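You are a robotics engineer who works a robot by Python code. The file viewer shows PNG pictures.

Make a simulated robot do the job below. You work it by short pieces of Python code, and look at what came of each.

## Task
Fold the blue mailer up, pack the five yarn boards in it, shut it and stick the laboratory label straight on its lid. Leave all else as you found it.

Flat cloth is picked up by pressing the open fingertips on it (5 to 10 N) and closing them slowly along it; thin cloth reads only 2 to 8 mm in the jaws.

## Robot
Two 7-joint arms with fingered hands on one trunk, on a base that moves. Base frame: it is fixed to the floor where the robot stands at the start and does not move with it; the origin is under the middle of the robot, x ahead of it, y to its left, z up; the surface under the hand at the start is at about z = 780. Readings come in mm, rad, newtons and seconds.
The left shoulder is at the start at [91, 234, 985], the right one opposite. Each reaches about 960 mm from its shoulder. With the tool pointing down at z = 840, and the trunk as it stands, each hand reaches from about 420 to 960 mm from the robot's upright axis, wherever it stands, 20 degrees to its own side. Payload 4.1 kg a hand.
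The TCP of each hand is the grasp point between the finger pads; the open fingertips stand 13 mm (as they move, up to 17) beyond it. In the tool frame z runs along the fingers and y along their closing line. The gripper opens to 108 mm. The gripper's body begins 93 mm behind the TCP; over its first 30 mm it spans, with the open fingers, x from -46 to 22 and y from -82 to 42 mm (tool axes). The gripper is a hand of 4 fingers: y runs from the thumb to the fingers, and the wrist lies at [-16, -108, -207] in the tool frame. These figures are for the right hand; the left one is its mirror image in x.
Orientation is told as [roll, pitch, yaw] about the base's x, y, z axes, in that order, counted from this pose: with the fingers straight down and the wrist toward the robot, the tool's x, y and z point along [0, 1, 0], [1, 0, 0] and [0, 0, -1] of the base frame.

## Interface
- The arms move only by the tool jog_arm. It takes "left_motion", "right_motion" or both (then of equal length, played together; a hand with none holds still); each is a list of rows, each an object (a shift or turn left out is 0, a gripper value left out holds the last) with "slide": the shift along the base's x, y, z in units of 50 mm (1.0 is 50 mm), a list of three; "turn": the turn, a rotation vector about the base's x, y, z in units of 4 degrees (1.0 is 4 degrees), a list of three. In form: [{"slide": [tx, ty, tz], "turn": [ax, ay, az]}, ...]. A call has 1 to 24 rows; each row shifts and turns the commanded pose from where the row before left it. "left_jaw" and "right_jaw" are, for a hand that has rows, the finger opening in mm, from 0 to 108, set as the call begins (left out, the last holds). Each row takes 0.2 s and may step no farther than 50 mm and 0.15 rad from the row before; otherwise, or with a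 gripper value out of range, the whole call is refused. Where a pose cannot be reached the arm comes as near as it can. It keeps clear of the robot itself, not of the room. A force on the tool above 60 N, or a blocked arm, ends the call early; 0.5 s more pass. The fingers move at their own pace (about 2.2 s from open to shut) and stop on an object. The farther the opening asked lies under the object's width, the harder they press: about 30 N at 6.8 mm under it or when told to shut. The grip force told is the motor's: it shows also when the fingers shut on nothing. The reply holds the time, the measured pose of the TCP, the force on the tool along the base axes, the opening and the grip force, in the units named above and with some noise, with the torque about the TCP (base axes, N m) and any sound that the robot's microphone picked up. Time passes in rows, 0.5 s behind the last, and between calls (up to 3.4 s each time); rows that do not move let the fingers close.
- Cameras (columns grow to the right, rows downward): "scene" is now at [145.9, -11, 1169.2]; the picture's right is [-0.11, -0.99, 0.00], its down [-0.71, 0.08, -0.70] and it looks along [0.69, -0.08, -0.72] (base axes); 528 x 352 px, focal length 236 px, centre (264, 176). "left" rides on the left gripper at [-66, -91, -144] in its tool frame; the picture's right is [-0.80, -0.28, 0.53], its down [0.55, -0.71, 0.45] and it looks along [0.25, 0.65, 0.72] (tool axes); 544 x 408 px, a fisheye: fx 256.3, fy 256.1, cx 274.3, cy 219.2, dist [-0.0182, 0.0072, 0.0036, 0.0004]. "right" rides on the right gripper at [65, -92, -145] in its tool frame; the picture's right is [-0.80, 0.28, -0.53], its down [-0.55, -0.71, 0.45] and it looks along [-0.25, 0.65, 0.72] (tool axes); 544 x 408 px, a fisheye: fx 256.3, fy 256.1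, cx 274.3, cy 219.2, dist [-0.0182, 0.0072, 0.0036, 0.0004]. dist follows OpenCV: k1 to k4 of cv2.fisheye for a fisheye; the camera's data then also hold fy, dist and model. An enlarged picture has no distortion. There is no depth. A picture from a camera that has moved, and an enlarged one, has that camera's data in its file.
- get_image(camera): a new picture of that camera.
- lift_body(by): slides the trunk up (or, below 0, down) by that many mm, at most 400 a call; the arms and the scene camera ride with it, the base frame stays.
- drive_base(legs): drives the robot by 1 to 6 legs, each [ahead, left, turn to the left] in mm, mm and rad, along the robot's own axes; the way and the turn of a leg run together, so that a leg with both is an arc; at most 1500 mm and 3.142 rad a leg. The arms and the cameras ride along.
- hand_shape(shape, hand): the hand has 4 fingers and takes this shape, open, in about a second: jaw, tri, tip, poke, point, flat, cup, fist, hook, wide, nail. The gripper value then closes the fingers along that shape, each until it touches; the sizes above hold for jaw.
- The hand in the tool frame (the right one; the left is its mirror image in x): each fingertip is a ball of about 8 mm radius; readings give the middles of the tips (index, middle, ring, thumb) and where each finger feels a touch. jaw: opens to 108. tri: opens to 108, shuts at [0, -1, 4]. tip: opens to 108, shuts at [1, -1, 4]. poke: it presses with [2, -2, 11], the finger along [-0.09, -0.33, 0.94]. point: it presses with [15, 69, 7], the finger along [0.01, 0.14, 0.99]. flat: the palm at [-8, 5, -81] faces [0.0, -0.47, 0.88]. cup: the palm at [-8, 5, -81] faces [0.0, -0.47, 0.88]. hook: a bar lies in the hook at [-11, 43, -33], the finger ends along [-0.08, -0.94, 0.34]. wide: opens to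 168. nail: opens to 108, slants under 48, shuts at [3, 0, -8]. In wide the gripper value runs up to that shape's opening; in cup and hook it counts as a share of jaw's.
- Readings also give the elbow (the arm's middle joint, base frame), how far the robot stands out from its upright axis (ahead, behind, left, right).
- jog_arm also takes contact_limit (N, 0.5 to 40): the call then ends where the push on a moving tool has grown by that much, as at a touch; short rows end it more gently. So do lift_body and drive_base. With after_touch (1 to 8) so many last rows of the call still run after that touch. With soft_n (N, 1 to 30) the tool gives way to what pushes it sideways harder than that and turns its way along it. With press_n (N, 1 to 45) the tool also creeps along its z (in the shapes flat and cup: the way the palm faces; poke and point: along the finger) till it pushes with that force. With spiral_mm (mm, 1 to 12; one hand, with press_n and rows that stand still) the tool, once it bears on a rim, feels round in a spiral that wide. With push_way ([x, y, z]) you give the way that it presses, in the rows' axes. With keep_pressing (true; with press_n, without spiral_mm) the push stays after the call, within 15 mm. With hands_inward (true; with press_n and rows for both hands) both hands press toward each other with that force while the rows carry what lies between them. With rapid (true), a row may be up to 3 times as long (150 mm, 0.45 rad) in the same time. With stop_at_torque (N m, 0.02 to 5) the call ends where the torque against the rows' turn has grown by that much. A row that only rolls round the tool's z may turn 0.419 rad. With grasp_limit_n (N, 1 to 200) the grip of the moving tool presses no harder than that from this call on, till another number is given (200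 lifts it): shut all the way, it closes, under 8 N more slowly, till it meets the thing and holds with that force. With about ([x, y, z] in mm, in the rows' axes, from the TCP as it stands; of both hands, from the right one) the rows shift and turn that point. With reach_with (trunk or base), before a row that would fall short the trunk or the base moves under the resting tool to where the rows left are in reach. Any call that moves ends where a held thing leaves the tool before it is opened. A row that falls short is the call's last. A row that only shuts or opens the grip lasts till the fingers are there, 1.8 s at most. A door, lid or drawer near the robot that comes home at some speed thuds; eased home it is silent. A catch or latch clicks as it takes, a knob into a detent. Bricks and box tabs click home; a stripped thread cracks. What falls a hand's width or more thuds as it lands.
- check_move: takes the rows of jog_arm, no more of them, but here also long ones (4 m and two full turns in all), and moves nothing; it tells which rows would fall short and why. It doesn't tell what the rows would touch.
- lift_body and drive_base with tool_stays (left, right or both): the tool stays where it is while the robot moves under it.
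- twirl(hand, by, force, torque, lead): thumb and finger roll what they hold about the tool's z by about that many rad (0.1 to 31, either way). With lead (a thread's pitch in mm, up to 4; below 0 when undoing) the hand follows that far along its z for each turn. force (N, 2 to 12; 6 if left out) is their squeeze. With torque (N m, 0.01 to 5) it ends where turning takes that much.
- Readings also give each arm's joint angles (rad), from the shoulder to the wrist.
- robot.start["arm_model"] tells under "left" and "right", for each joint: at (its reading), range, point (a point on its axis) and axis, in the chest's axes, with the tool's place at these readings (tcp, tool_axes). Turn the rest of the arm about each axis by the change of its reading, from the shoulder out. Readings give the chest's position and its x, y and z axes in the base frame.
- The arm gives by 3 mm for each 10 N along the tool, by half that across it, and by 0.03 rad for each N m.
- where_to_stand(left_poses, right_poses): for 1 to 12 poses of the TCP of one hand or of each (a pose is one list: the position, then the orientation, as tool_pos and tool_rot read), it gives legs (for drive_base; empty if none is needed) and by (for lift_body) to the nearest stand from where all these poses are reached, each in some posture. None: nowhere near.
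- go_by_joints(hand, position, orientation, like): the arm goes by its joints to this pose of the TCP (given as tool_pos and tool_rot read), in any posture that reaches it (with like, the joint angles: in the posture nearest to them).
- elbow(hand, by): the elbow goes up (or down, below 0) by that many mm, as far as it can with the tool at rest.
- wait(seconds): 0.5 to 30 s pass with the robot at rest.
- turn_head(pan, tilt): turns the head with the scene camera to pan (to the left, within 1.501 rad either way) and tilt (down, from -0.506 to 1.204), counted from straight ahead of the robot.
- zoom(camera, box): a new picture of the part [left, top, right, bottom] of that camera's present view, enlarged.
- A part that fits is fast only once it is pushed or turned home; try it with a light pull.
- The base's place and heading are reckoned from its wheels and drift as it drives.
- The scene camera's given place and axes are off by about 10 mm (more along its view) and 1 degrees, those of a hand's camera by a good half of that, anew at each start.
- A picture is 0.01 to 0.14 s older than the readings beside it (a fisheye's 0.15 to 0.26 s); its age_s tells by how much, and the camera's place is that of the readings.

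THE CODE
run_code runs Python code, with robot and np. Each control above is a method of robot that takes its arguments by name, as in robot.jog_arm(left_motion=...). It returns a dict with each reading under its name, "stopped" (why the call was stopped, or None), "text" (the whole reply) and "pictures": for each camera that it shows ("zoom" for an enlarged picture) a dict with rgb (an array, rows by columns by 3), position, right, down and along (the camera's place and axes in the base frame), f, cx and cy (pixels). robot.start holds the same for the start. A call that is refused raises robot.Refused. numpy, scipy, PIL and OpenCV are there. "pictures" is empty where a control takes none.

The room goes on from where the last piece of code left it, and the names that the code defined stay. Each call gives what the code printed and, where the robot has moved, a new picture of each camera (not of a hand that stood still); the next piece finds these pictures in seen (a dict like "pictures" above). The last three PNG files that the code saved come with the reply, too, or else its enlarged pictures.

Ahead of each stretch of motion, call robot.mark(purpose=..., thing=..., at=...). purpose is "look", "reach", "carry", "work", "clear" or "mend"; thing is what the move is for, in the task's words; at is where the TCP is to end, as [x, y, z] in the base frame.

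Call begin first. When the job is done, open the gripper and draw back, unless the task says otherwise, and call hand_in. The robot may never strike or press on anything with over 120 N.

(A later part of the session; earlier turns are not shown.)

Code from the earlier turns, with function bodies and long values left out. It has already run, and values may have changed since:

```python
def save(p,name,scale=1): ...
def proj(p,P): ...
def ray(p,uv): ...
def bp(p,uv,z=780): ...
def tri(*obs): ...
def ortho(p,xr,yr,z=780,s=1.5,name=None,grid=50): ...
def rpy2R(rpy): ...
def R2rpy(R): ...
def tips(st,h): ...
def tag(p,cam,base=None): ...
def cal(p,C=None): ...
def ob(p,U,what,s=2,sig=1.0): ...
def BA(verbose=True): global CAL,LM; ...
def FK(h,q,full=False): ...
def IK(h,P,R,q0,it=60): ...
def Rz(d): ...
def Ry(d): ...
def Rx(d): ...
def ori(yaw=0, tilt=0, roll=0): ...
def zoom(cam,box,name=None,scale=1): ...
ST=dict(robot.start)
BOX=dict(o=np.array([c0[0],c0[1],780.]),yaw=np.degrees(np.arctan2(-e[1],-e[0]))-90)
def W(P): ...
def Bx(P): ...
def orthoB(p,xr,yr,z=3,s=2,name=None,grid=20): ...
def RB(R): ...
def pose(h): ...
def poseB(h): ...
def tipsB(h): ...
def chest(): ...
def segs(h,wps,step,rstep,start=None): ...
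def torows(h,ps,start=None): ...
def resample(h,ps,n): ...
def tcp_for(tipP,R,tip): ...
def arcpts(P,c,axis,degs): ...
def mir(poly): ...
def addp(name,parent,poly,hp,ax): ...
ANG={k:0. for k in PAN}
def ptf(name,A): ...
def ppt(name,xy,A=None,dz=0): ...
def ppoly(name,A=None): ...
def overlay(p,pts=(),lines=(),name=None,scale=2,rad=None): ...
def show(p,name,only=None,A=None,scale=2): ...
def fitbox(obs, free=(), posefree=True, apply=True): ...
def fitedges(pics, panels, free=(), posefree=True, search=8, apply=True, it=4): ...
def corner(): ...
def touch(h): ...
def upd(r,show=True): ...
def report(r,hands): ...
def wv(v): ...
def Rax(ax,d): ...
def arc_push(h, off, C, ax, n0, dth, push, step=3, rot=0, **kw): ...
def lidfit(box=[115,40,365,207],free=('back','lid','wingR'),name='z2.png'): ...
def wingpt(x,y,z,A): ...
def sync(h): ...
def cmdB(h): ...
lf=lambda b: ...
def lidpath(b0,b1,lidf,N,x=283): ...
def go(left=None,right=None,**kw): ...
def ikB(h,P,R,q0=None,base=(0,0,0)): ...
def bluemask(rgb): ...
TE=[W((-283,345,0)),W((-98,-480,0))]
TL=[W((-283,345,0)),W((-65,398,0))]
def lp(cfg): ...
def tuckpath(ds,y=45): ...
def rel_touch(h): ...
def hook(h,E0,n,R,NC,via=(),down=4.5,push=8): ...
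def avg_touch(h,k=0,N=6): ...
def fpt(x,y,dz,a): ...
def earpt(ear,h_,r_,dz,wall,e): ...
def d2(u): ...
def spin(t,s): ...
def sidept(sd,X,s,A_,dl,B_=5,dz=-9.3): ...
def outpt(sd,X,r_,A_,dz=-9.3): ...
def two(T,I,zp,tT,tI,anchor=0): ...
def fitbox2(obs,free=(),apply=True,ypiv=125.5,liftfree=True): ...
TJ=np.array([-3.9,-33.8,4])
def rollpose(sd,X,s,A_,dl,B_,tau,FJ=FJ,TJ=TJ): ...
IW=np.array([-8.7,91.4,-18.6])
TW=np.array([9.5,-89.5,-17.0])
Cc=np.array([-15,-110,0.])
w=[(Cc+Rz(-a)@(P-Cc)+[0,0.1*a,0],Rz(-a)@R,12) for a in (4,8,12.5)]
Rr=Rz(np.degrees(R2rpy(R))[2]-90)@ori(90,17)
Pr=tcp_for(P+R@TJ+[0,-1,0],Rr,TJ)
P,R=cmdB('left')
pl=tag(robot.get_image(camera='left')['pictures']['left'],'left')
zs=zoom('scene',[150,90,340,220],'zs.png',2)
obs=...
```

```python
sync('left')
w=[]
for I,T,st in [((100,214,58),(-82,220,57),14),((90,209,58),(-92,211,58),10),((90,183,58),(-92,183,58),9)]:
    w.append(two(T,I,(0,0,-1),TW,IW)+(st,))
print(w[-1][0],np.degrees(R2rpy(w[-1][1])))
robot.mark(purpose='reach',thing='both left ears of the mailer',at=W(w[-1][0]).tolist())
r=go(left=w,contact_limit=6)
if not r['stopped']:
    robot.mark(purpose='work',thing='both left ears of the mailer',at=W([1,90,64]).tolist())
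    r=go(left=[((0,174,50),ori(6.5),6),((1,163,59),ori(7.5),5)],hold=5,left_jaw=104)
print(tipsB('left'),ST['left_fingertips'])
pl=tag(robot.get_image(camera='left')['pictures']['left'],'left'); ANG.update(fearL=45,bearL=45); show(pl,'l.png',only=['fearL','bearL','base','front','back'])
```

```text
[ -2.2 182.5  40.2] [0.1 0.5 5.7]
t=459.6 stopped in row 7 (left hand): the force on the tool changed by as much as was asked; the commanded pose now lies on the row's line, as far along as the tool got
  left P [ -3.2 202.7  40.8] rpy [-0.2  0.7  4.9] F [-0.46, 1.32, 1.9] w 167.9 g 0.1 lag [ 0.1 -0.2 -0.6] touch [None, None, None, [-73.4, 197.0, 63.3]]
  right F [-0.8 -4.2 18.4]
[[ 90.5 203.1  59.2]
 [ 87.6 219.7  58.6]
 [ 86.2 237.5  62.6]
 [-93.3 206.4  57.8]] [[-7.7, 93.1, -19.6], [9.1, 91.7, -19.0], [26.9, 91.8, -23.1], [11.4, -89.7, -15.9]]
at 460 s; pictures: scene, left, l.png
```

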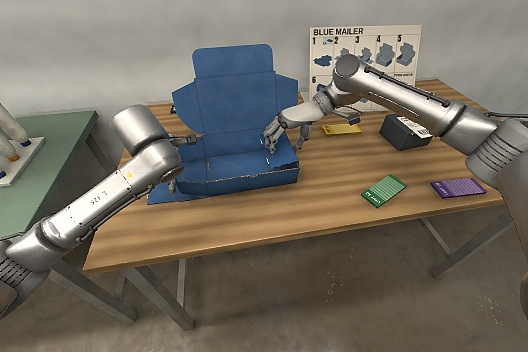

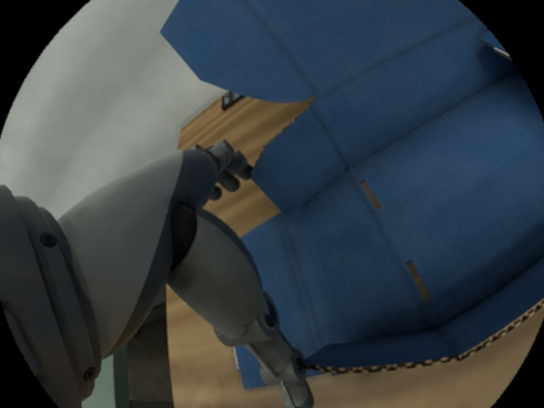

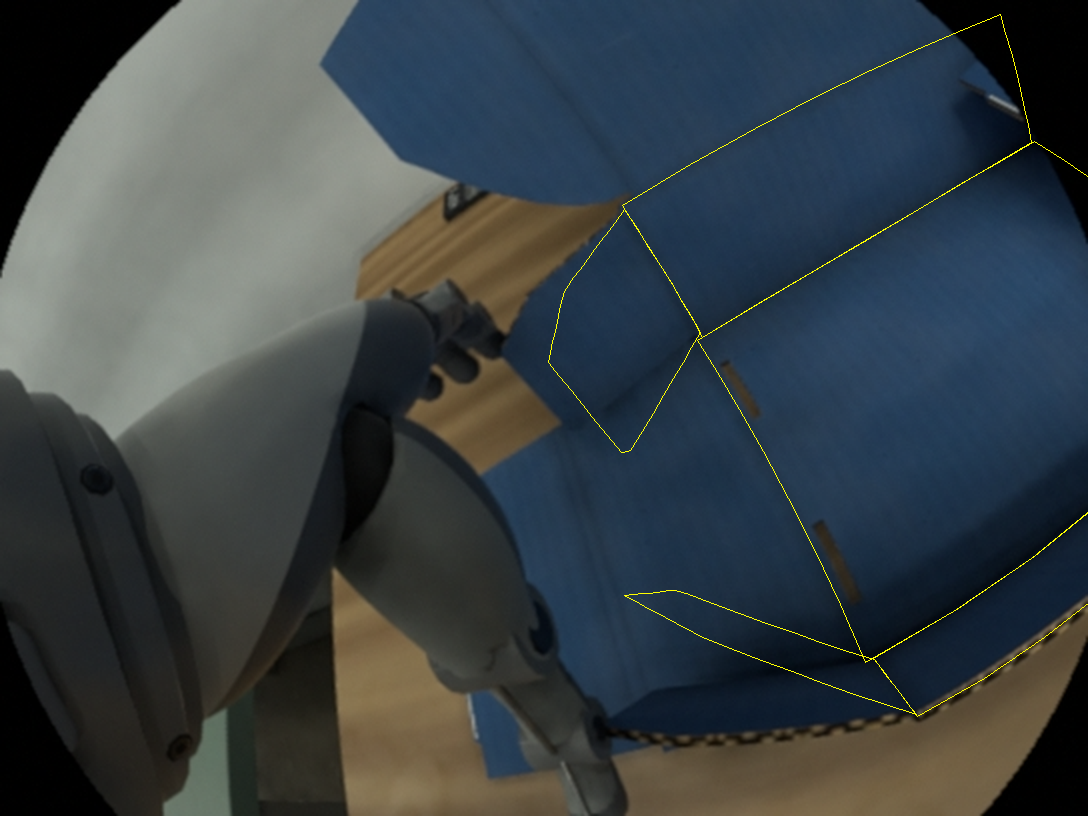

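```python
I2=np.array([-9,70,0.]); T2=np.array([7.5,-70,-2.])
P,R=cmdB('left')
w=[(P+[3,12,6],R,6),two((-42,222,58),(97,210,54),(0,0,-1),T2,I2,1)+(7,)]
robot.mark(purpose='reach',thing='back left ear of the mailer',at=W(w[-1][0]).tolist())
r=go(left=w,hold=1,left_jaw=126)
print(tipsB('left'),ST['left_fingertips'])
```

```text
t=461.7 
  left P [ 28.  217.3  55.9] rpy [0.4 0.5 2.5] F [-0.44, 0.06, -0.1] w 125.4 g 0.0 lag [-1.3 -0.4 -0.9] touch None
  right F [-2.1 -5.4 18.7]
[[ 99.1 212.8  56.3]
 [ 98.5 230.5  56.5]
 [ 98.4 246.9  60.2]
 [-42.  222.4  58.8]] [[-7.6, 70.8, -1.0], [10.1, 71.0, -1.1], [26.5, 71.6, -4.7], [8.2, -69.8, -2.3]]
at 462 s; pictures: scene, left
```

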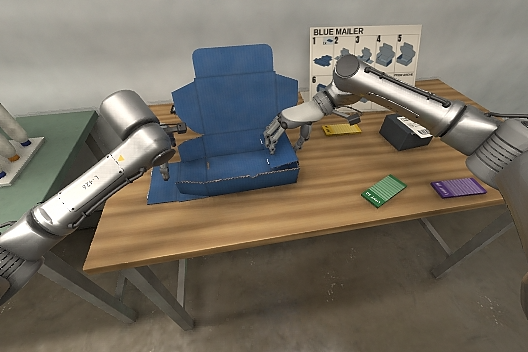

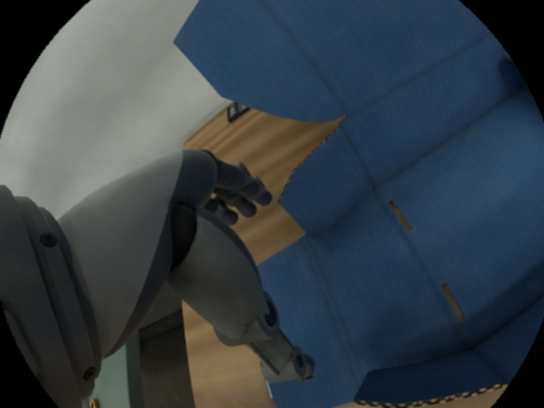

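```python
ft=np.array(ST['left_fingertips']); I2,T2=ft[0],ft[3]
def tw(I,Ty,Tz,D=141.6):
    I=np.array(I,float); T=np.array([I[0]-np.sqrt(D**2-(Ty-I[1])**2-(Tz-I[2])**2),Ty,Tz]); print(I,T.round()); return two(T,I,(0,0,-1),T2,I2,1)
w=[tw((95,186,52),217,57)+(12,),tw((84,181,50),216,56)+(9,),tw((70,177,50),216,56)+(9,),tw((56,169,51),216,56)+(9,),tw((44,158,52),213,56)+(9,),tw((39,150,53),196,56)+(9,),tw((39,148,53),181,56)+(9,)]
print(w[-1][0],np.degrees(R2rpy(w[-1][1])))
robot.mark(purpose='work',thing='both left ears of the mailer',at=W([1,90,60]).tolist())
r=go(left=w,contact_limit=6)
print(tipsB('left'))
pl=tag(robot.get_image(camera='left')['pictures']['left'],'left'); ANG.update(fearL=15,bearL=73); show(pl,'l.png',only=['fearL','bearL','base','front','back'])
```

```text
[ 95. 186.  52.] [-43. 217.  57.]
[ 84. 181.  50.] [-53. 216.  56.]
[ 70. 177.  50.] [-66. 216.  56.]
[ 56. 169.  51.] [-77. 216.  56.]
[ 44. 158.  52.] [-86. 213.  56.]
[ 39. 150.  53.] [-95. 196.  56.]
[ 39. 148.  53.] [-99. 181.  56.]
[-30.3 164.3  52.9] [ 0.1  0.7 -7.1]
t=465.7 
  left P [-30.5 165.   53.3] rpy [ 0.3  0.4 -6.6] F [0.05, 0.76, -0.4] w 127.2 g 0.1 lag [ 0.1 -0.7 -0.4] touch [[31.8, 140.6, 78.7], None, None, None]
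  right F [-2.  -5.6 19.6]
[[ 38.1 147.8  55.2]
 [ 41.2 166.9  54. ]
 [ 43.7 183.1  57.7]
 [-98.8 181.1  56.1]]
at 466 s; pictures: scene, left, l.png
```

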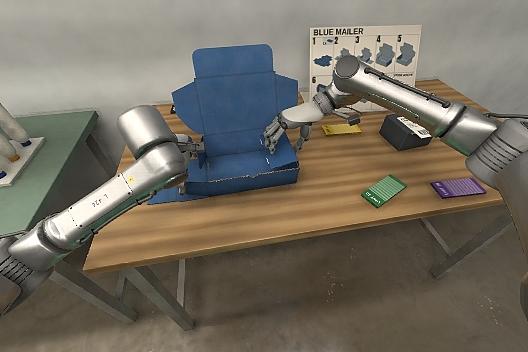

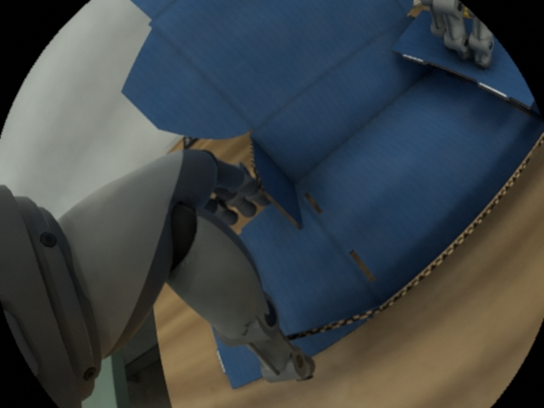

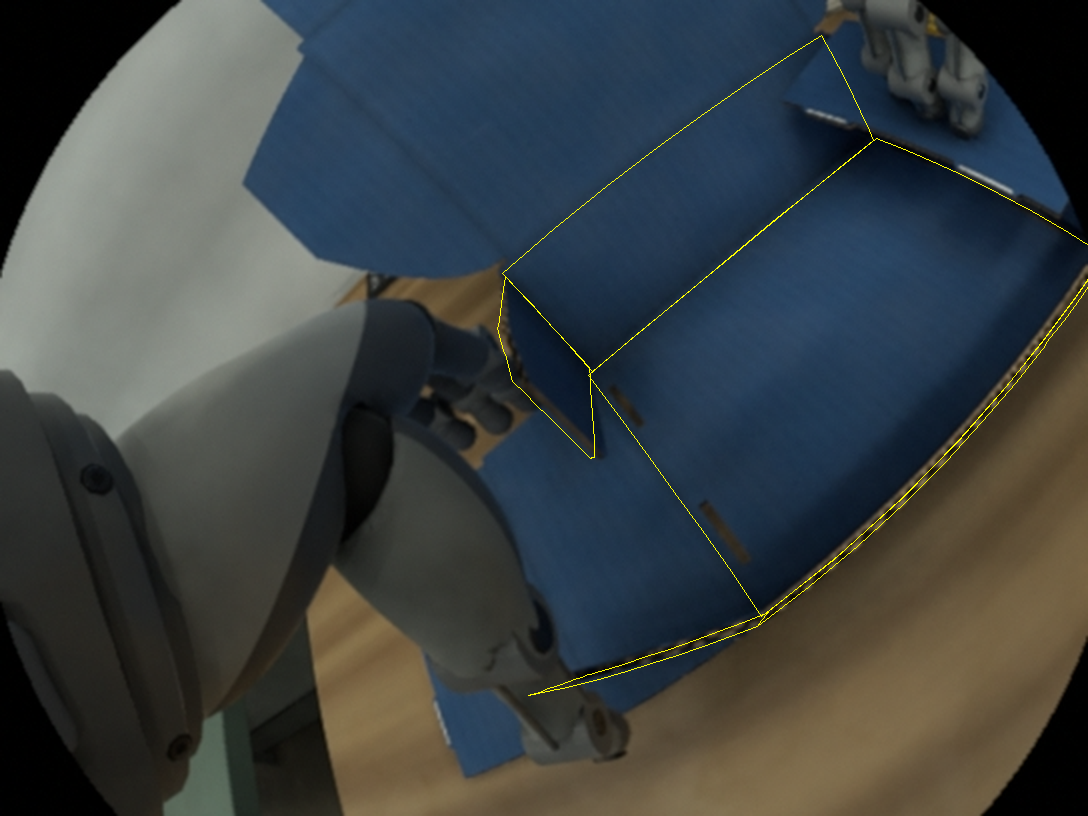

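```python
w=[((-17,161,54),ori(-3)),((-7,154,55),ori(1)),((0,146,56),ori(5)),((3,138,57),ori(9))]
r=go(left=w,hold=5,left_jaw=66)
print(tipsB('left'))
if np.linalg.norm(ST['left_ft_force'])<5:
    r=go(left=[((2,112,58),ori(9),9),((1,91,57),ori(9),7)],contact_limit=6)
print(tipsB('left'),ST['left_fingertips'])
pl=tag(robot.get_image(camera='left')['pictures']['left'],'left'); ANG.update(fearL=135,bearL=135); show(pl,'l.png',only=['fearL','bearL','base','front','back'])
```

```text
t=468.0 
  left P [  2.1 138.6  56.8] rpy [ 0.5 -0.5  9.2] F [0.31, 2.12, 0.46] w 46.1 g 5.6 lag [ 0.9 -0.6  0.2] touch [[43.3, 126.4, 78.6], None, None, [-34.4, 124.1, 79.8]]
  right F [-1.6 -4.8 18.8]
[[ 32.9 134.7  53.7]
 [ 34.6 154.8  54.2]
 [ 37.7 171.8  57.4]
 [-21.3 135.7  55.1]]
t=470.3 
  left P [-0.1 90.5 56.4] rpy [ 0.5 -0.5  9.2] F [-0.24, 0.98, 0.1] w 65.4 g 0.9 lag [1.1 0.5 0.6] touch [[53.0, 82.6, 67.8], None, None, [-52.8, 78.6, 74.7]]
  right F [-1.4 -3.7 18.8]
[[ 39.1  89.3  51.4]
 [ 37.5 106.4  52.6]
 [ 35.4 123.7  57. ]
 [-40.2  88.3  52.9]] [[-7.6, 38.5, 5.3], [9.6, 39.7, 4.2], [27.0, 40.4, 0.0], [4.2, -39.9, 3.2]]
at 470 s; pictures: scene, left, l.png
```

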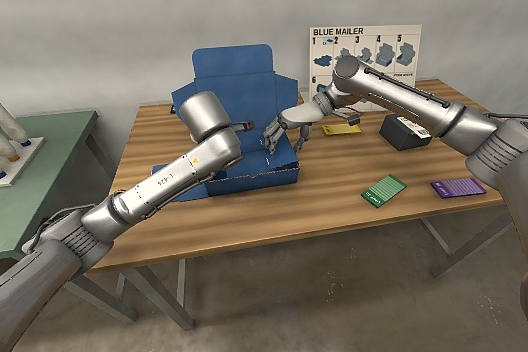

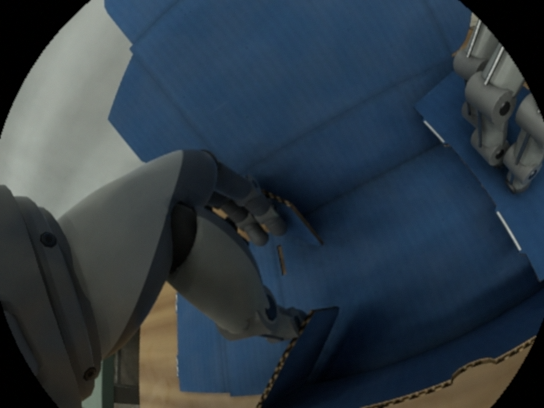

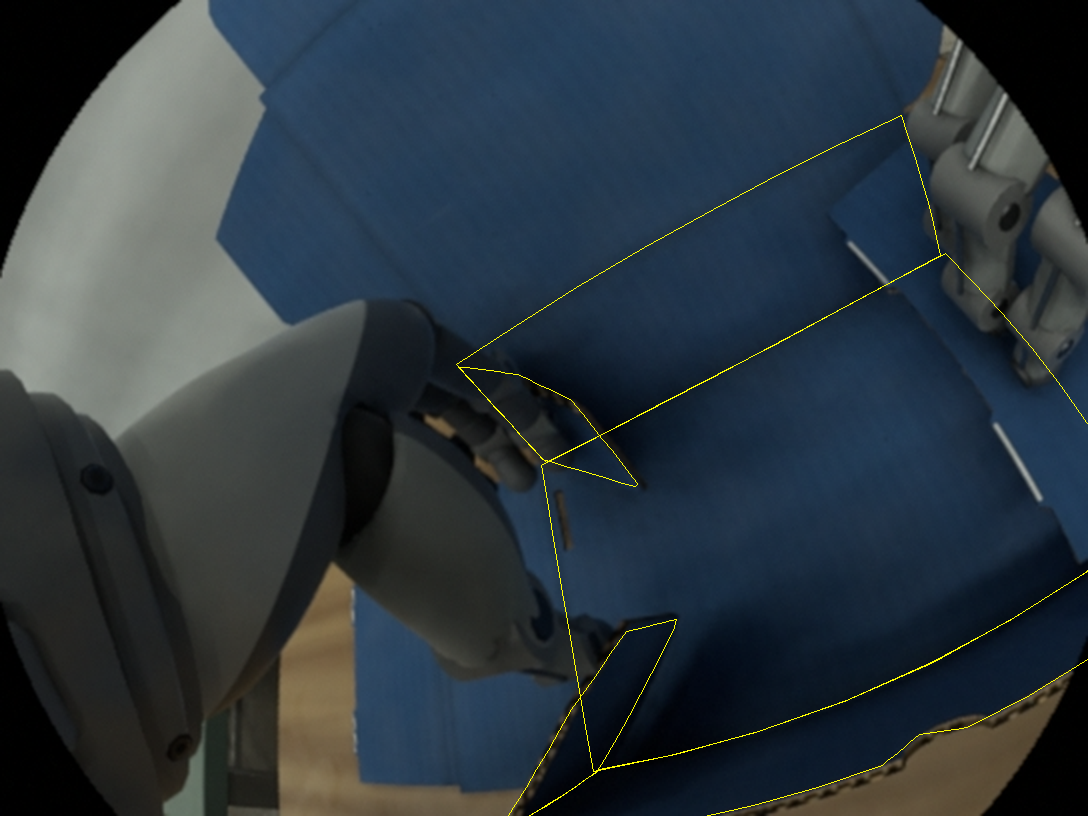

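```python
robot.mark(purpose='reach',thing='top edge of the back left ear',at=W([-20,118,108]).tolist())
r=go(left=[((0,122,64),ori(9),14),((0,142,92),ori(10),14)],quiet=True)
r=go(left=[((-8,132,106),ori(12,-1),7),((-20,119,108),ori(14,-2),7)],hold=2,left_jaw=132)
print(tipsB('left'),ST['left_fingertips'])
pl=tag(robot.get_image(camera='left')['pictures']['left'],'left'); ANG.update(fearL=77,bearL=77); show(pl,'l.png',only=['fearL','bearL','base','front','back'])
zl=zoom('left',[200,130,340,270],'zl.png',2)
```

```text
t=474.0 
  left P [-18.6 118.3 108.1] rpy [ 0.4  1.5 14.7] F [-0.02, -0.19, 0.16] w 133.6 g 0.1 lag [-1.4  0.7 -0.1] touch None
  right F [-1.6 -5.1 18.7]
[[ 54.9 128.8 111.5]
 [ 51.  146.7 109.3]
 [ 45.9 163.1 113.5]
 [-91.1 108.2 113.9]] [[-8.4, 73.6, -5.4], [9.9, 74.5, -3.1], [27.0, 73.6, -7.1], [8.6, -72.8, -3.8]]
at 474 s; pictures: scene, left, l.png, zl.png
```

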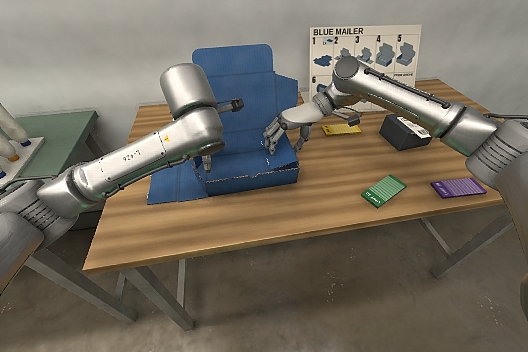

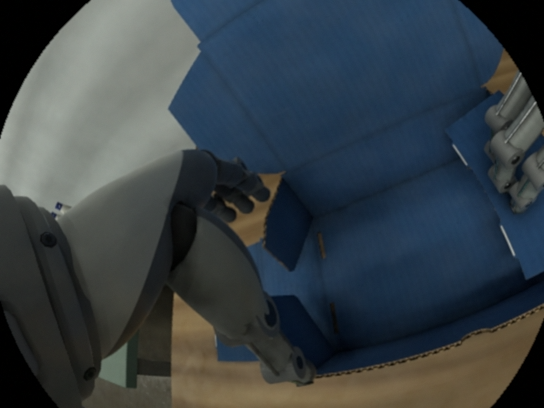

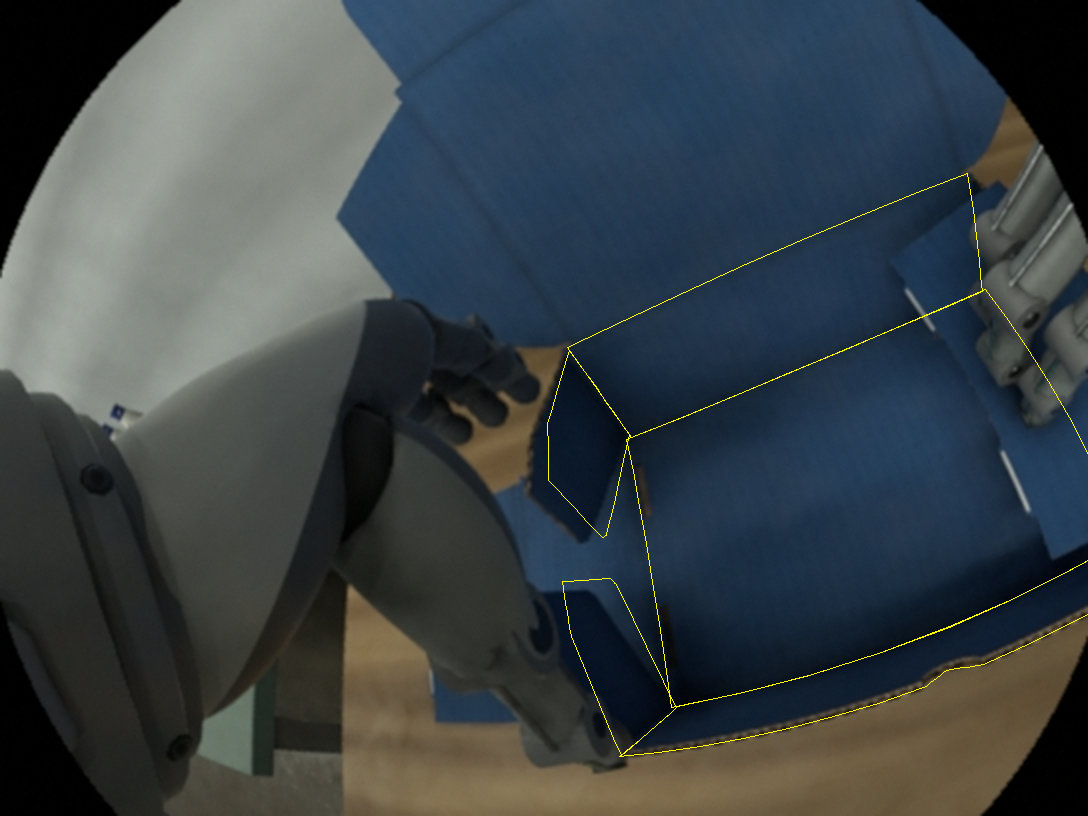

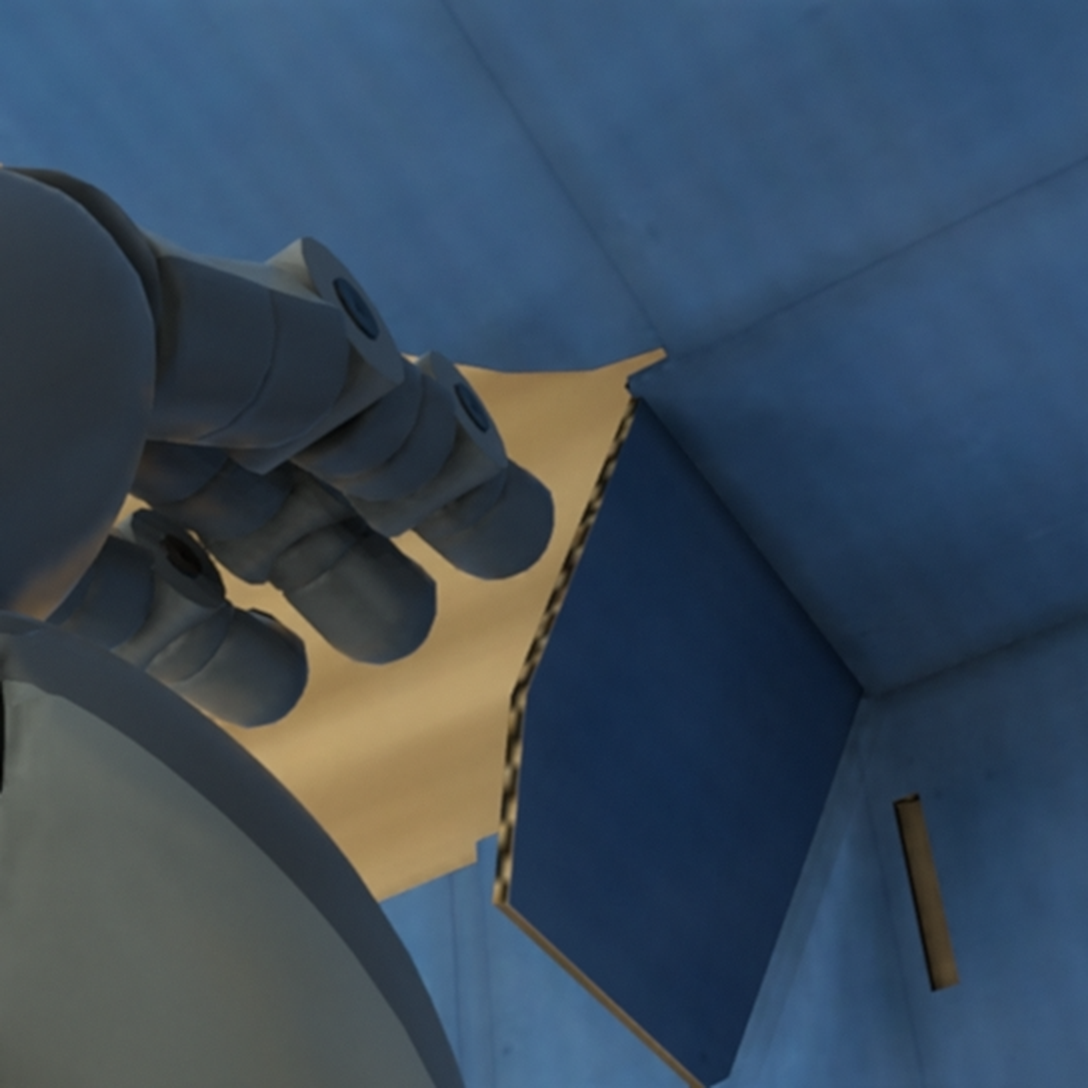

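```python
ANG.update(fearL=66,bearL=68)
obs=[(zl,(665,350),'lid',(158,114.5)),(zl,(868,694),'base',(81.5,122.3)),(zl,(502,904),'bearL',(140,199)),(zl,(521,692),'bearL',(152.8,174.4)),(zl,(722,1080),'bearL',(86,197)),(zl,(908,797),'base',(58,119)),(zl,(945,989),'base',(28,119)),
(pl,(584,592),'fearL',(-86,197)),(pl,(675,703),'base',(-81.5,122.3)),(pl,(924,681),'front',(-158.3,11)),(pl,(891,262),'inR',(75.7,-283)),(pl,(337,217),'wingL',(287.5,182))]
fitbox2(obs,free=['front','back','lid','inR','bearL','fearL'],liftfree=False)
print(ppoly('bearL').round(1),ppoly('fearL').round(1),tipsB('left'),poseB('left')[0],np.degrees(R2rpy(poseB('left')[1])),tipsB('right'))
for wl in (74,78,82,86,90): print(wl,earpt('bearL',71.3,51,0,wl,ANG['bearL']))
```

```text
shift [4.02, 1.58, 1.0] lift 0.00 {'front': 75.3, 'back': 77.7, 'lid': -10.9, 'inR': 104.8, 'bearL': 67.4, 'fearL': 64.6} res [8.3, 2.3, 4.7, 0.9, 3.0, 4.1, 8.9, 2.7, 1.0, 0.8, 0.5, 1.9]
[[ 82.1 122.3   5.2]
 [ 16.6 150.3  19.6]
 [ 13.7 151.8  23.8]
 [ 24.8 151.8  74.6]
 [ 49.8 142.4  82.2]
 [ 97.4 122.3  75.1]] [[ -82.3  122.3    5.2]
 [ -18.7  153.5   21.9]
 [ -16.1  155.2   26.2]
 [ -29.4  155.2   76.5]
 [ -54.1  144.6   83.2]
 [-100.6  122.3   74.8]] [[ 53.1 126.3 111.5]
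 [ 49.5 144.3 109.3]
 [ 44.7 160.7 113.5]
 [-93.2 108.2 113.9]] [-20.6 117.1 108.1] [ 0.4  1.5 13.7] [[ -29.6  -68.9   75.5]
 [ -11.9  -69.4   77.7]
 [   4.7  -76.1   79.1]
 [ -18.9 -135.3   57.1]]
74 [ 55.9 141.9  83.8]
78 [ 50.3 141.9  81.8]
82 [ 44.8 141.9  79.5]
86 [ 39.5 141.9  76.7]
90 [ 34.4 141.9  73.6]
at 474 s; pictures: none, as the robot has not moved
```

```python
sync('left'); ft=np.array(ST['left_fingertips']); M3=ft[1]; T3=ft[3]
R=ori(14,-1.5)
robot.mark(purpose='work',thing='back left ear of the mailer, pressed down',at=W(tcp_for((33,143,81),R,M3)).tolist())
r=go(left=[(tcp_for((48.5,143.2,97),R,M3),R,6),(tcp_for((48.5,143.2,84),R,M3),R,2.5)],contact_limit=3)
print(tipsB('left'))
if r['stopped']:
    sync('right'); P,R_=poseB('right'); Rr=ori(90,25); Tt=P+R_@TJ
    r=go(right=[(tcp_for(Tt+[0,0,1],Rr,TJ),Rr,4)],quiet=True)
    sync('left'); P,R=cmdB('left'); m=P+R@M3; print('m',m)
    R1=ori(14,0); R2=ori(14,5)
    r=go(left=[(tcp_for(m+[-8,0,-4],R1,M3),R1,4),(tcp_for(m+[-15.5,0,-8.5],R1,M3),R1,4),(tcp_for(m+[-16,0,-9],R2,M3),R2,4)],press_n=7,push_way=[0,0,-1],keep_pressing=True)
    print(tipsB('left'),tipsB('right'))
pl=tag(robot.get_image(camera='left')['pictures']['left'],'left'); ANG.update(back=90); show(pl,'l.png',only=['fearL','bearL','base','front','back'])
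zs=zoom('scene',[150,90,340,220]); show(zs,'zs.png',only=['fearL','bearL','base','front','back','inR'])
```

```text
t=476.4 stopped in row 9 (left hand): the force on the tool changed by as much as was asked; the commanded pose now lies on the row's line, as far along as the tool got
  left P [-22.6 116.6  87.2] rpy [ 0.2  1.3 13.7] F [0.92, 0.09, 2.3] w 133.8 g 0.0 lag [-0.1 -0.  -0.7] touch [None, [50.1, 143.0, 80.8], None, None]
  right F [ 0.  -5.2 18.8]
[[ 51.  125.9  91. ]
 [ 47.  142.6  88.1]
 [ 42.6 160.3  92.8]
 [-95.3 107.7  92.6]]
m [ 47.  143.1  88.5]
t=479.4 
  left P [-36.2 114.6  71.1] rpy [-0.2 -5.1 14. ] F [0.89, 0.51, 1.1] w 133.7 g 0.1 lag [-0.1 -0.1 -0.3] touch [None, [37.1, 137.8, 72.8], None, [-102.2, 104.9, 76.3]]
  right F [-1.4 -0.3 -0.1]
[[  36.5  124.1   83. ]
 [  33.2  141.    80.6]
 [  27.8  158.4   84.6]
 [-109.   105.4   68.4]] [[ -32.1  -72.3   78.7]
 [ -13.6  -71.5   78.9]
 [   3.5  -78.7   79.9]
 [ -18.6 -135.9   52.9]]
at 479 s; pictures: scene, right, left, l.png, zs.png
```

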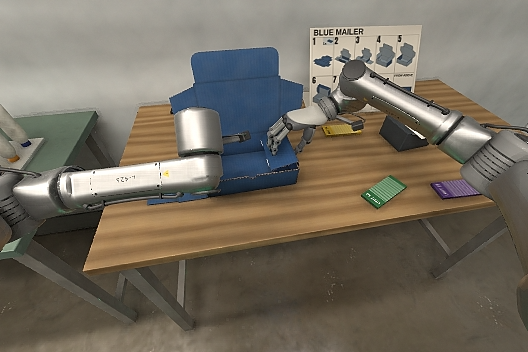

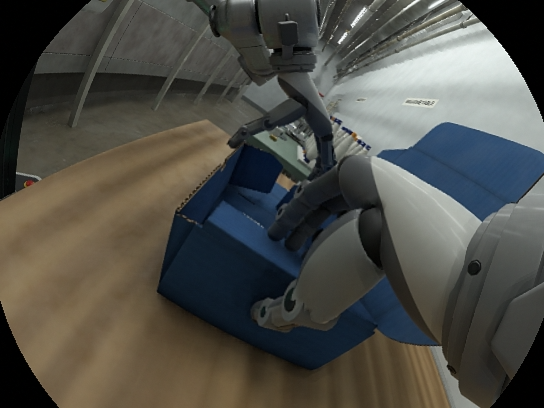

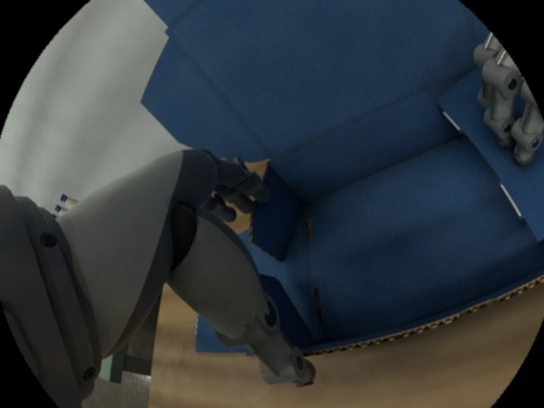

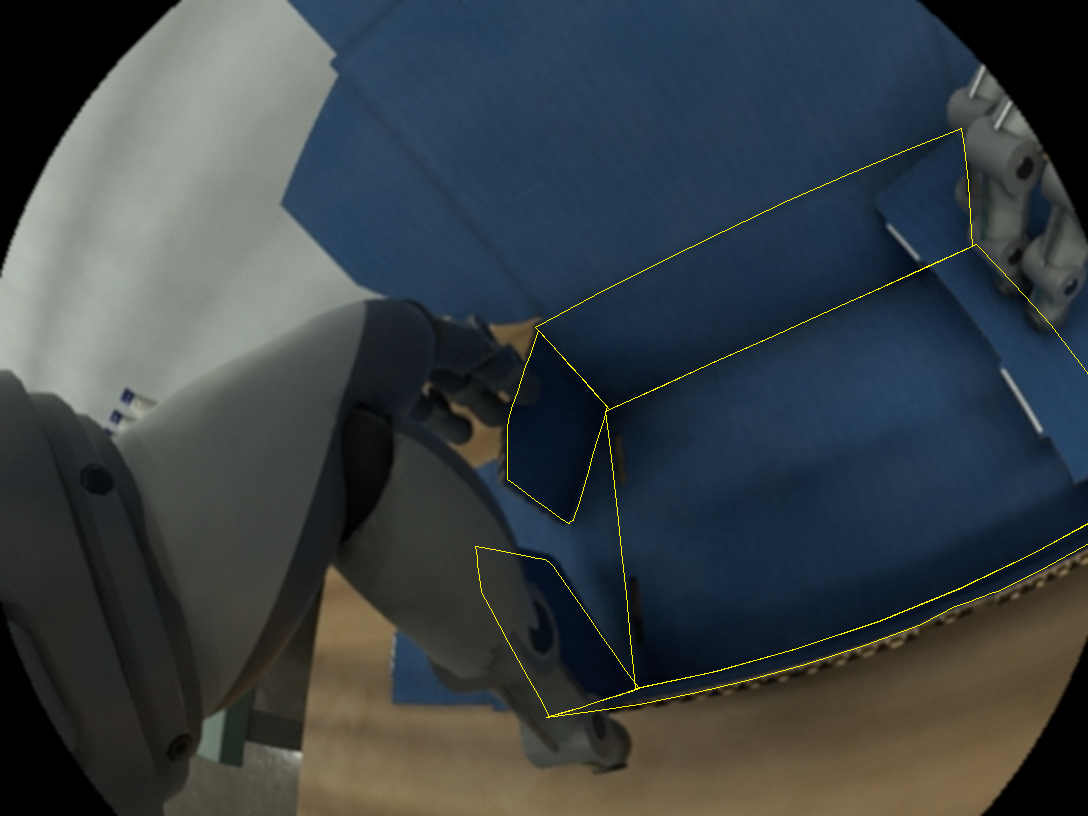

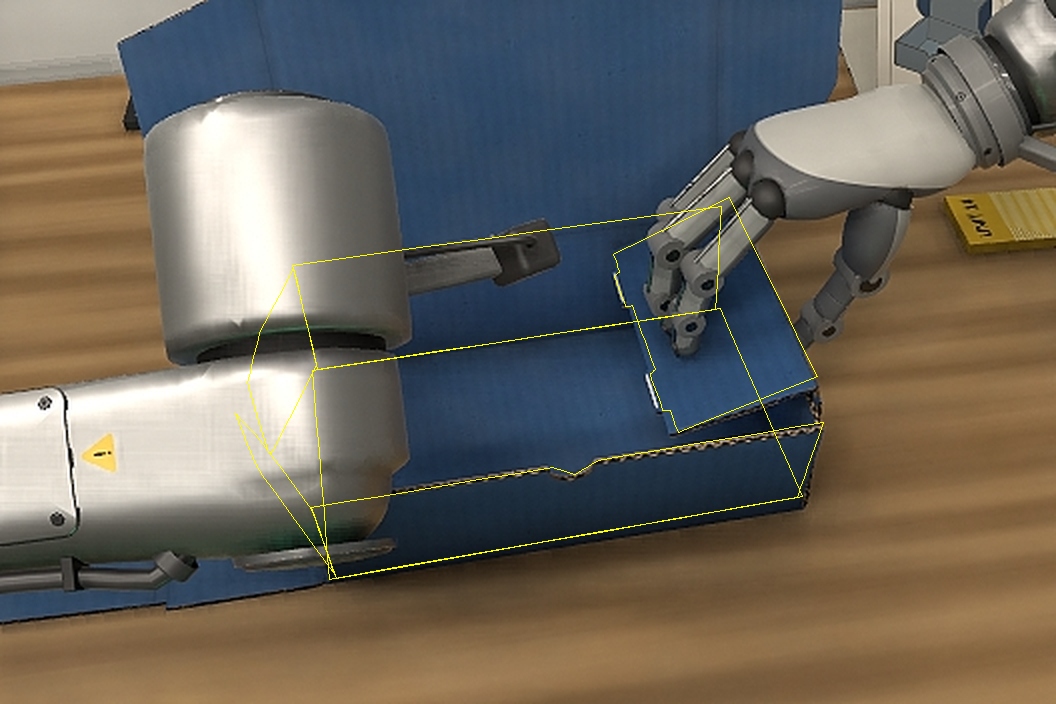

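```python
P,R=cmdB('left')
robot.mark(purpose='work',thing='front wall of the mailer, held upright',at=W(P+[8,2,0]).tolist())
r=go(left=[(P+[8,2,2],R,2)],hold=7,left_jaw=106,grasp_limit_n=4,press_n=8,push_way=[0,0,-1],keep_pressing=True)
print(tipsB('left'),ST['left_fingertips'],tipsB('right'))
pl=tag(robot.get_image(camera='left')['pictures']['left'],'left'); ANG.update(front=90); show(pl,'l.png',only=['fearL','bearL','base','front','back'])
z2=zoom('right',[140,180,260,310],'z2.png',1)
```

```text
t=482.3 
  left P [-29.7 118.   74.7] rpy [-0.2 -5.9 14.1] F [-1.91, 0.18, 8.62] w 118.6 g 4.2 lag [ 0.4  0.  -2.6] touch [None, [35.5, 141.0, 72.8], None, [-88.6, 109.4, 72.9]]
  right F [-0.4 -0.9  0.7]
[[ 23.9 123.6  74.7]
 [ 31.2 143.2  79. ]
 [ 17.6 157.6  80.5]
 [-96.5 109.9  69.3]] [[-7.6, 53.1, 5.5], [9.6, 65.3, 2.4], [26.9, 55.8, -0.2], [8.3, -67.0, -1.5]] [[ -32.5  -72.4   78.8]
 [ -14.   -71.7   79. ]
 [   3.1  -78.8   80. ]
 [ -19.  -136.1   53. ]]
at 482 s; pictures: scene, left, l.png, z2.png
```

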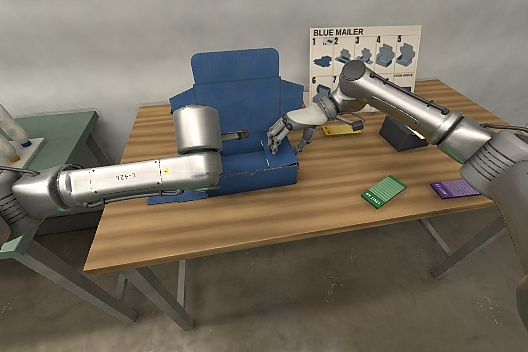

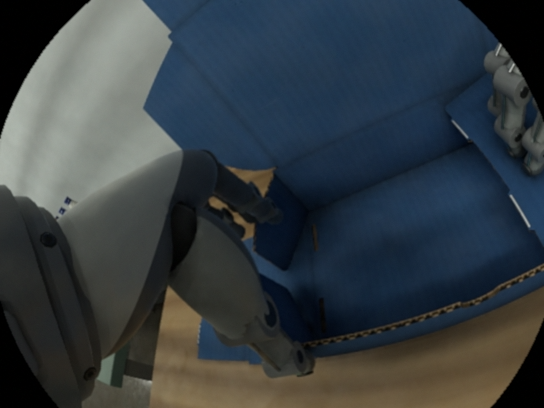

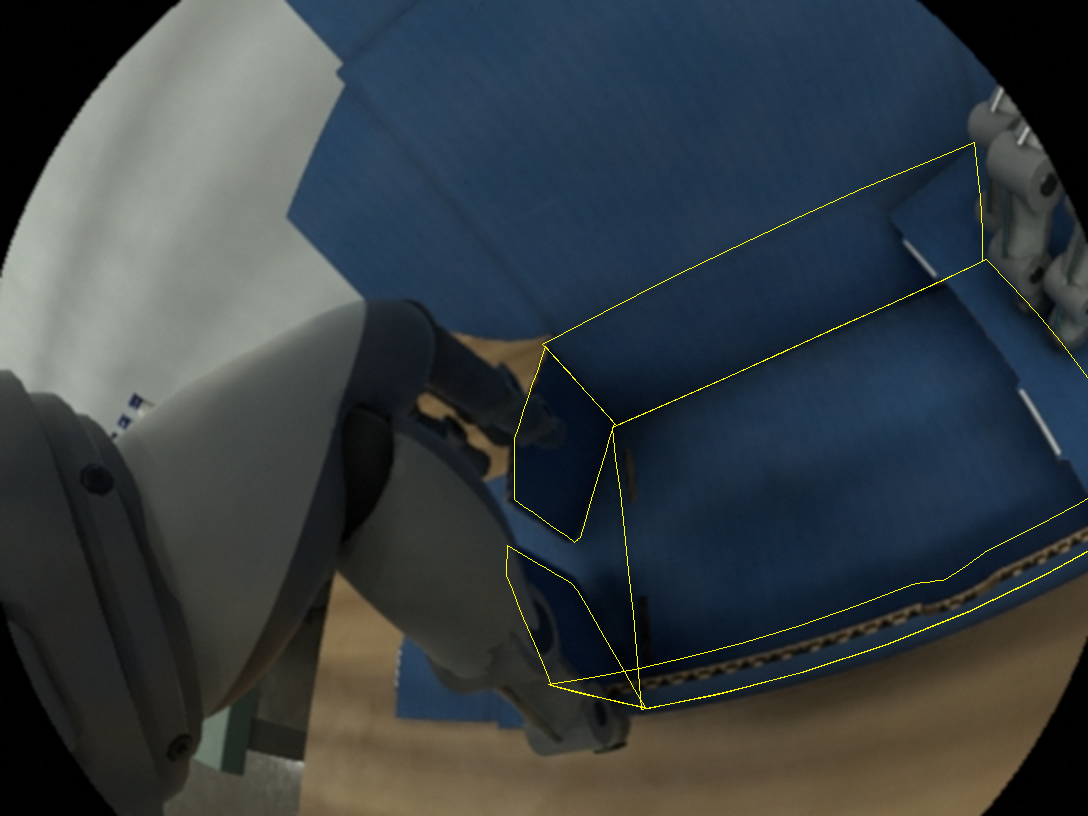

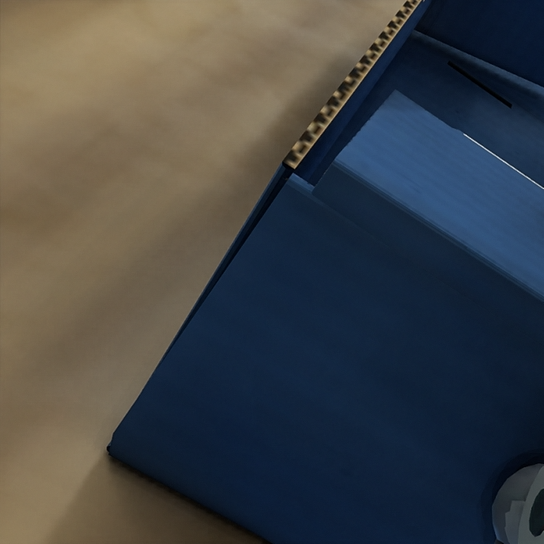

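```python
ANG['front']=88; sync('right')
w=[]
for T,tau in [((-19,-136.5,52),15),((-19,-137,51),8),((-19,-137.5,50),3)]:
    R=ori(90,tau); P=tcp_for(T,R,TJ); w.append((P,R,4))
robot.mark(purpose='work',thing='right inner wall of the mailer',at=W([-22,-122,50]).tolist())
r=go(right=w,rstep=0.05,contact_limit=9)
print(tipsB('right'))
if not r['stopped']:
    w=[((-22,-111,52),ori(90,2)),((-22,-117,50),ori(90,1)),((-22,-121,49),ori(90,0)),((-22,-123,49),ori(90,0))]
    r=go(right=w,hold=8,right_jaw=0,grasp_limit_n=14)
print(tipsB('right'),ST['right_fingertips'])
zs=zoom('scene',[240,110,330,195],'zs.png',2)
zl=zoom('left',[420,70,544,260],'zl.png',2)
```

```text
t=484.6 
  left F [-1.   1.   8.1]
  right P [ -23.7 -102.3   55.8] rpy [ 0.1 -3.4 89.7] F [0.1, 0.35, 1.5] w 51.3 g 0.1 lag [ 0.8 -1.7 -0. ] touch [[-32.3, -72.4, 47.5], [-18.2, -68.6, 44.3], None, None]
[[ -31.6  -67.6   52.4]
 [ -13.   -68.6   53. ]
 [   3.6  -67.2   57. ]
 [ -19.9 -136.    50.1]]
t=487.5 
  left F [-1.3  0.4  8.4]
  right P [ -23.1 -122.2   47.9] rpy [-0.1 -0.1 89.9] F [0.44, 2.0, 0.18] w 31.1 g 10.7 lag [ 1.1 -0.8  1.1] touch [[-32.1, -97.2, 41.5], [-13.1, -97.8, 41.0], None, [-24.4, -126.2, 45.5]]
[[ -31.9  -91.7   44.3]
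 [ -12.9  -91.    43.7]
 [   4.3  -93.3   48. ]
 [ -24.4 -133.3   45.8]] [[8.9, 30.5, 3.6], [-10.1, 31.2, 4.2], [-27.3, 29.0, 0.0], [1.3, -11.1, 2.1]]
at 488 s; pictures: scene, right, zs.png, zl.png
```

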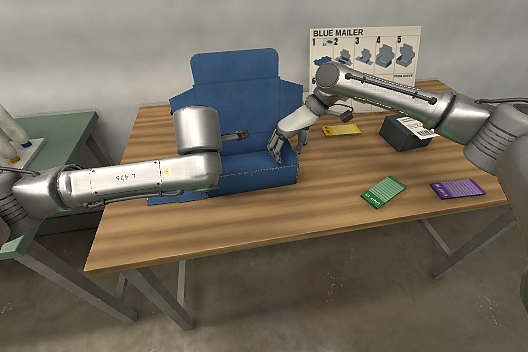

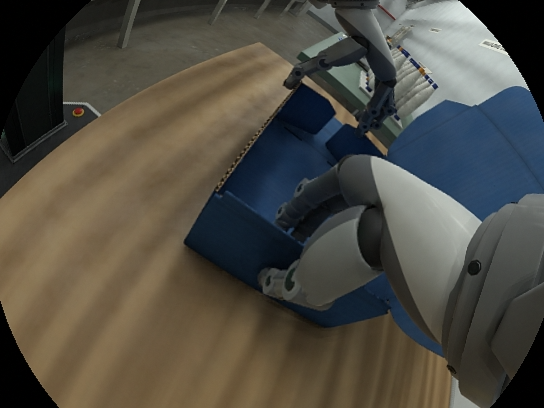

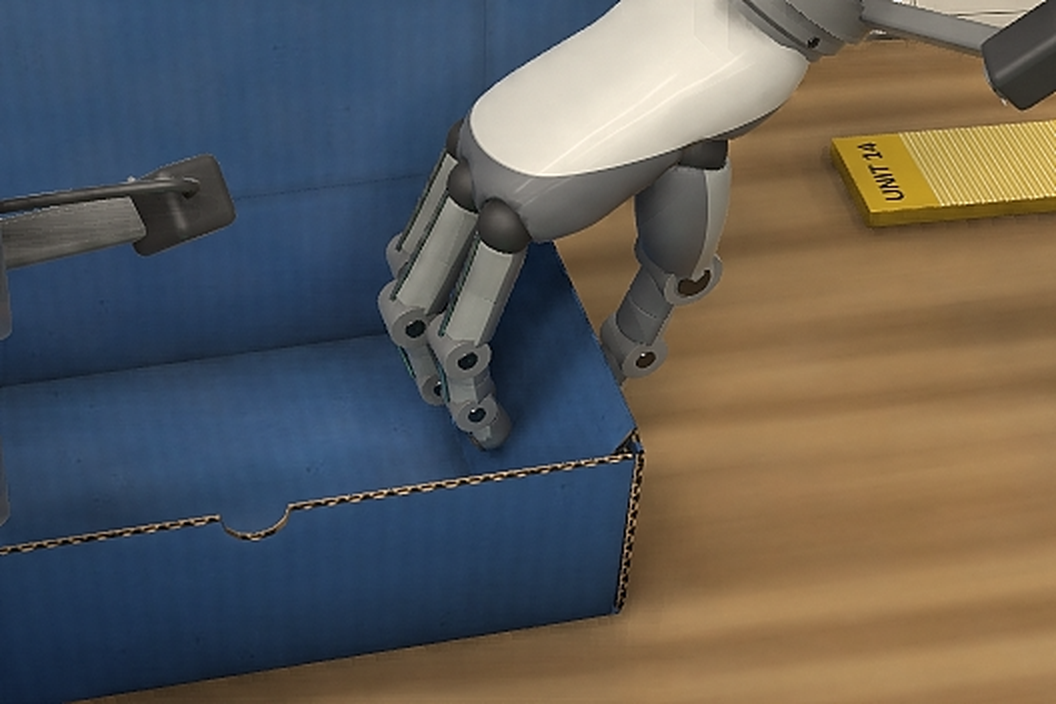

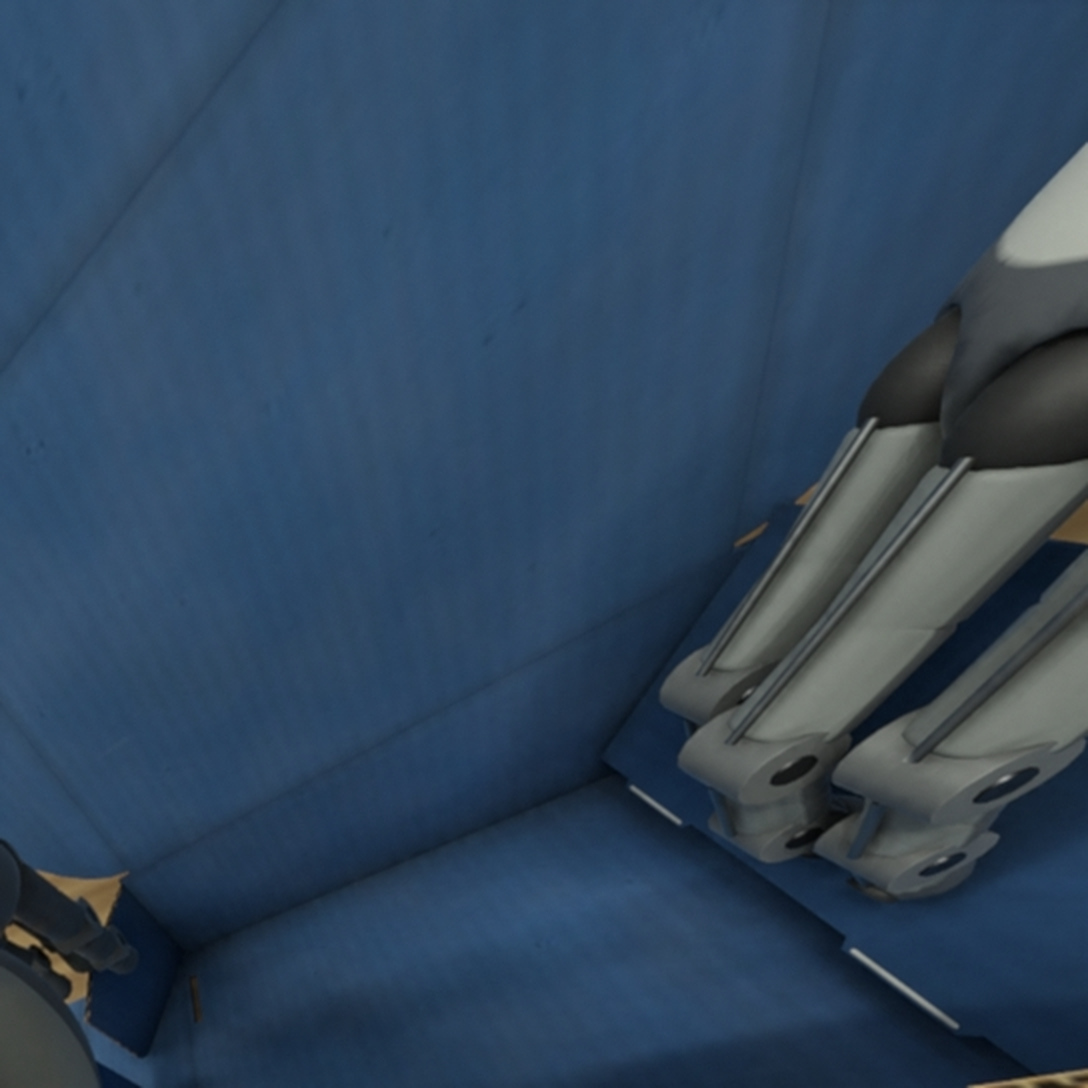

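```python
r=upd(robot.wait(seconds=0.5),False); report(r,['right'])
z1=zoom('scene',[284,154,306,172],'z1.png',2)
z2=zoom('right',[195,160,275,240],'z2.png',2)
```

```text
t=488.2 
  left F [-1.8  0.8  8.6]
  right P [ -23.3 -122.3   48.2] rpy [-0.1 -0.1 89.9] F [-0.52, -2.86, 0.08] w 30.2 g 14.3 lag [ 1.3 -0.7  0.8] touch [[-32.6, -99.0, 42.7], [-13.1, -99.8, 42.6], [3.5, -101.0, 45.2], [-24.1, -124.7, 45.8]]
at 488 s; pictures: scene, z1.png, z2.png
```

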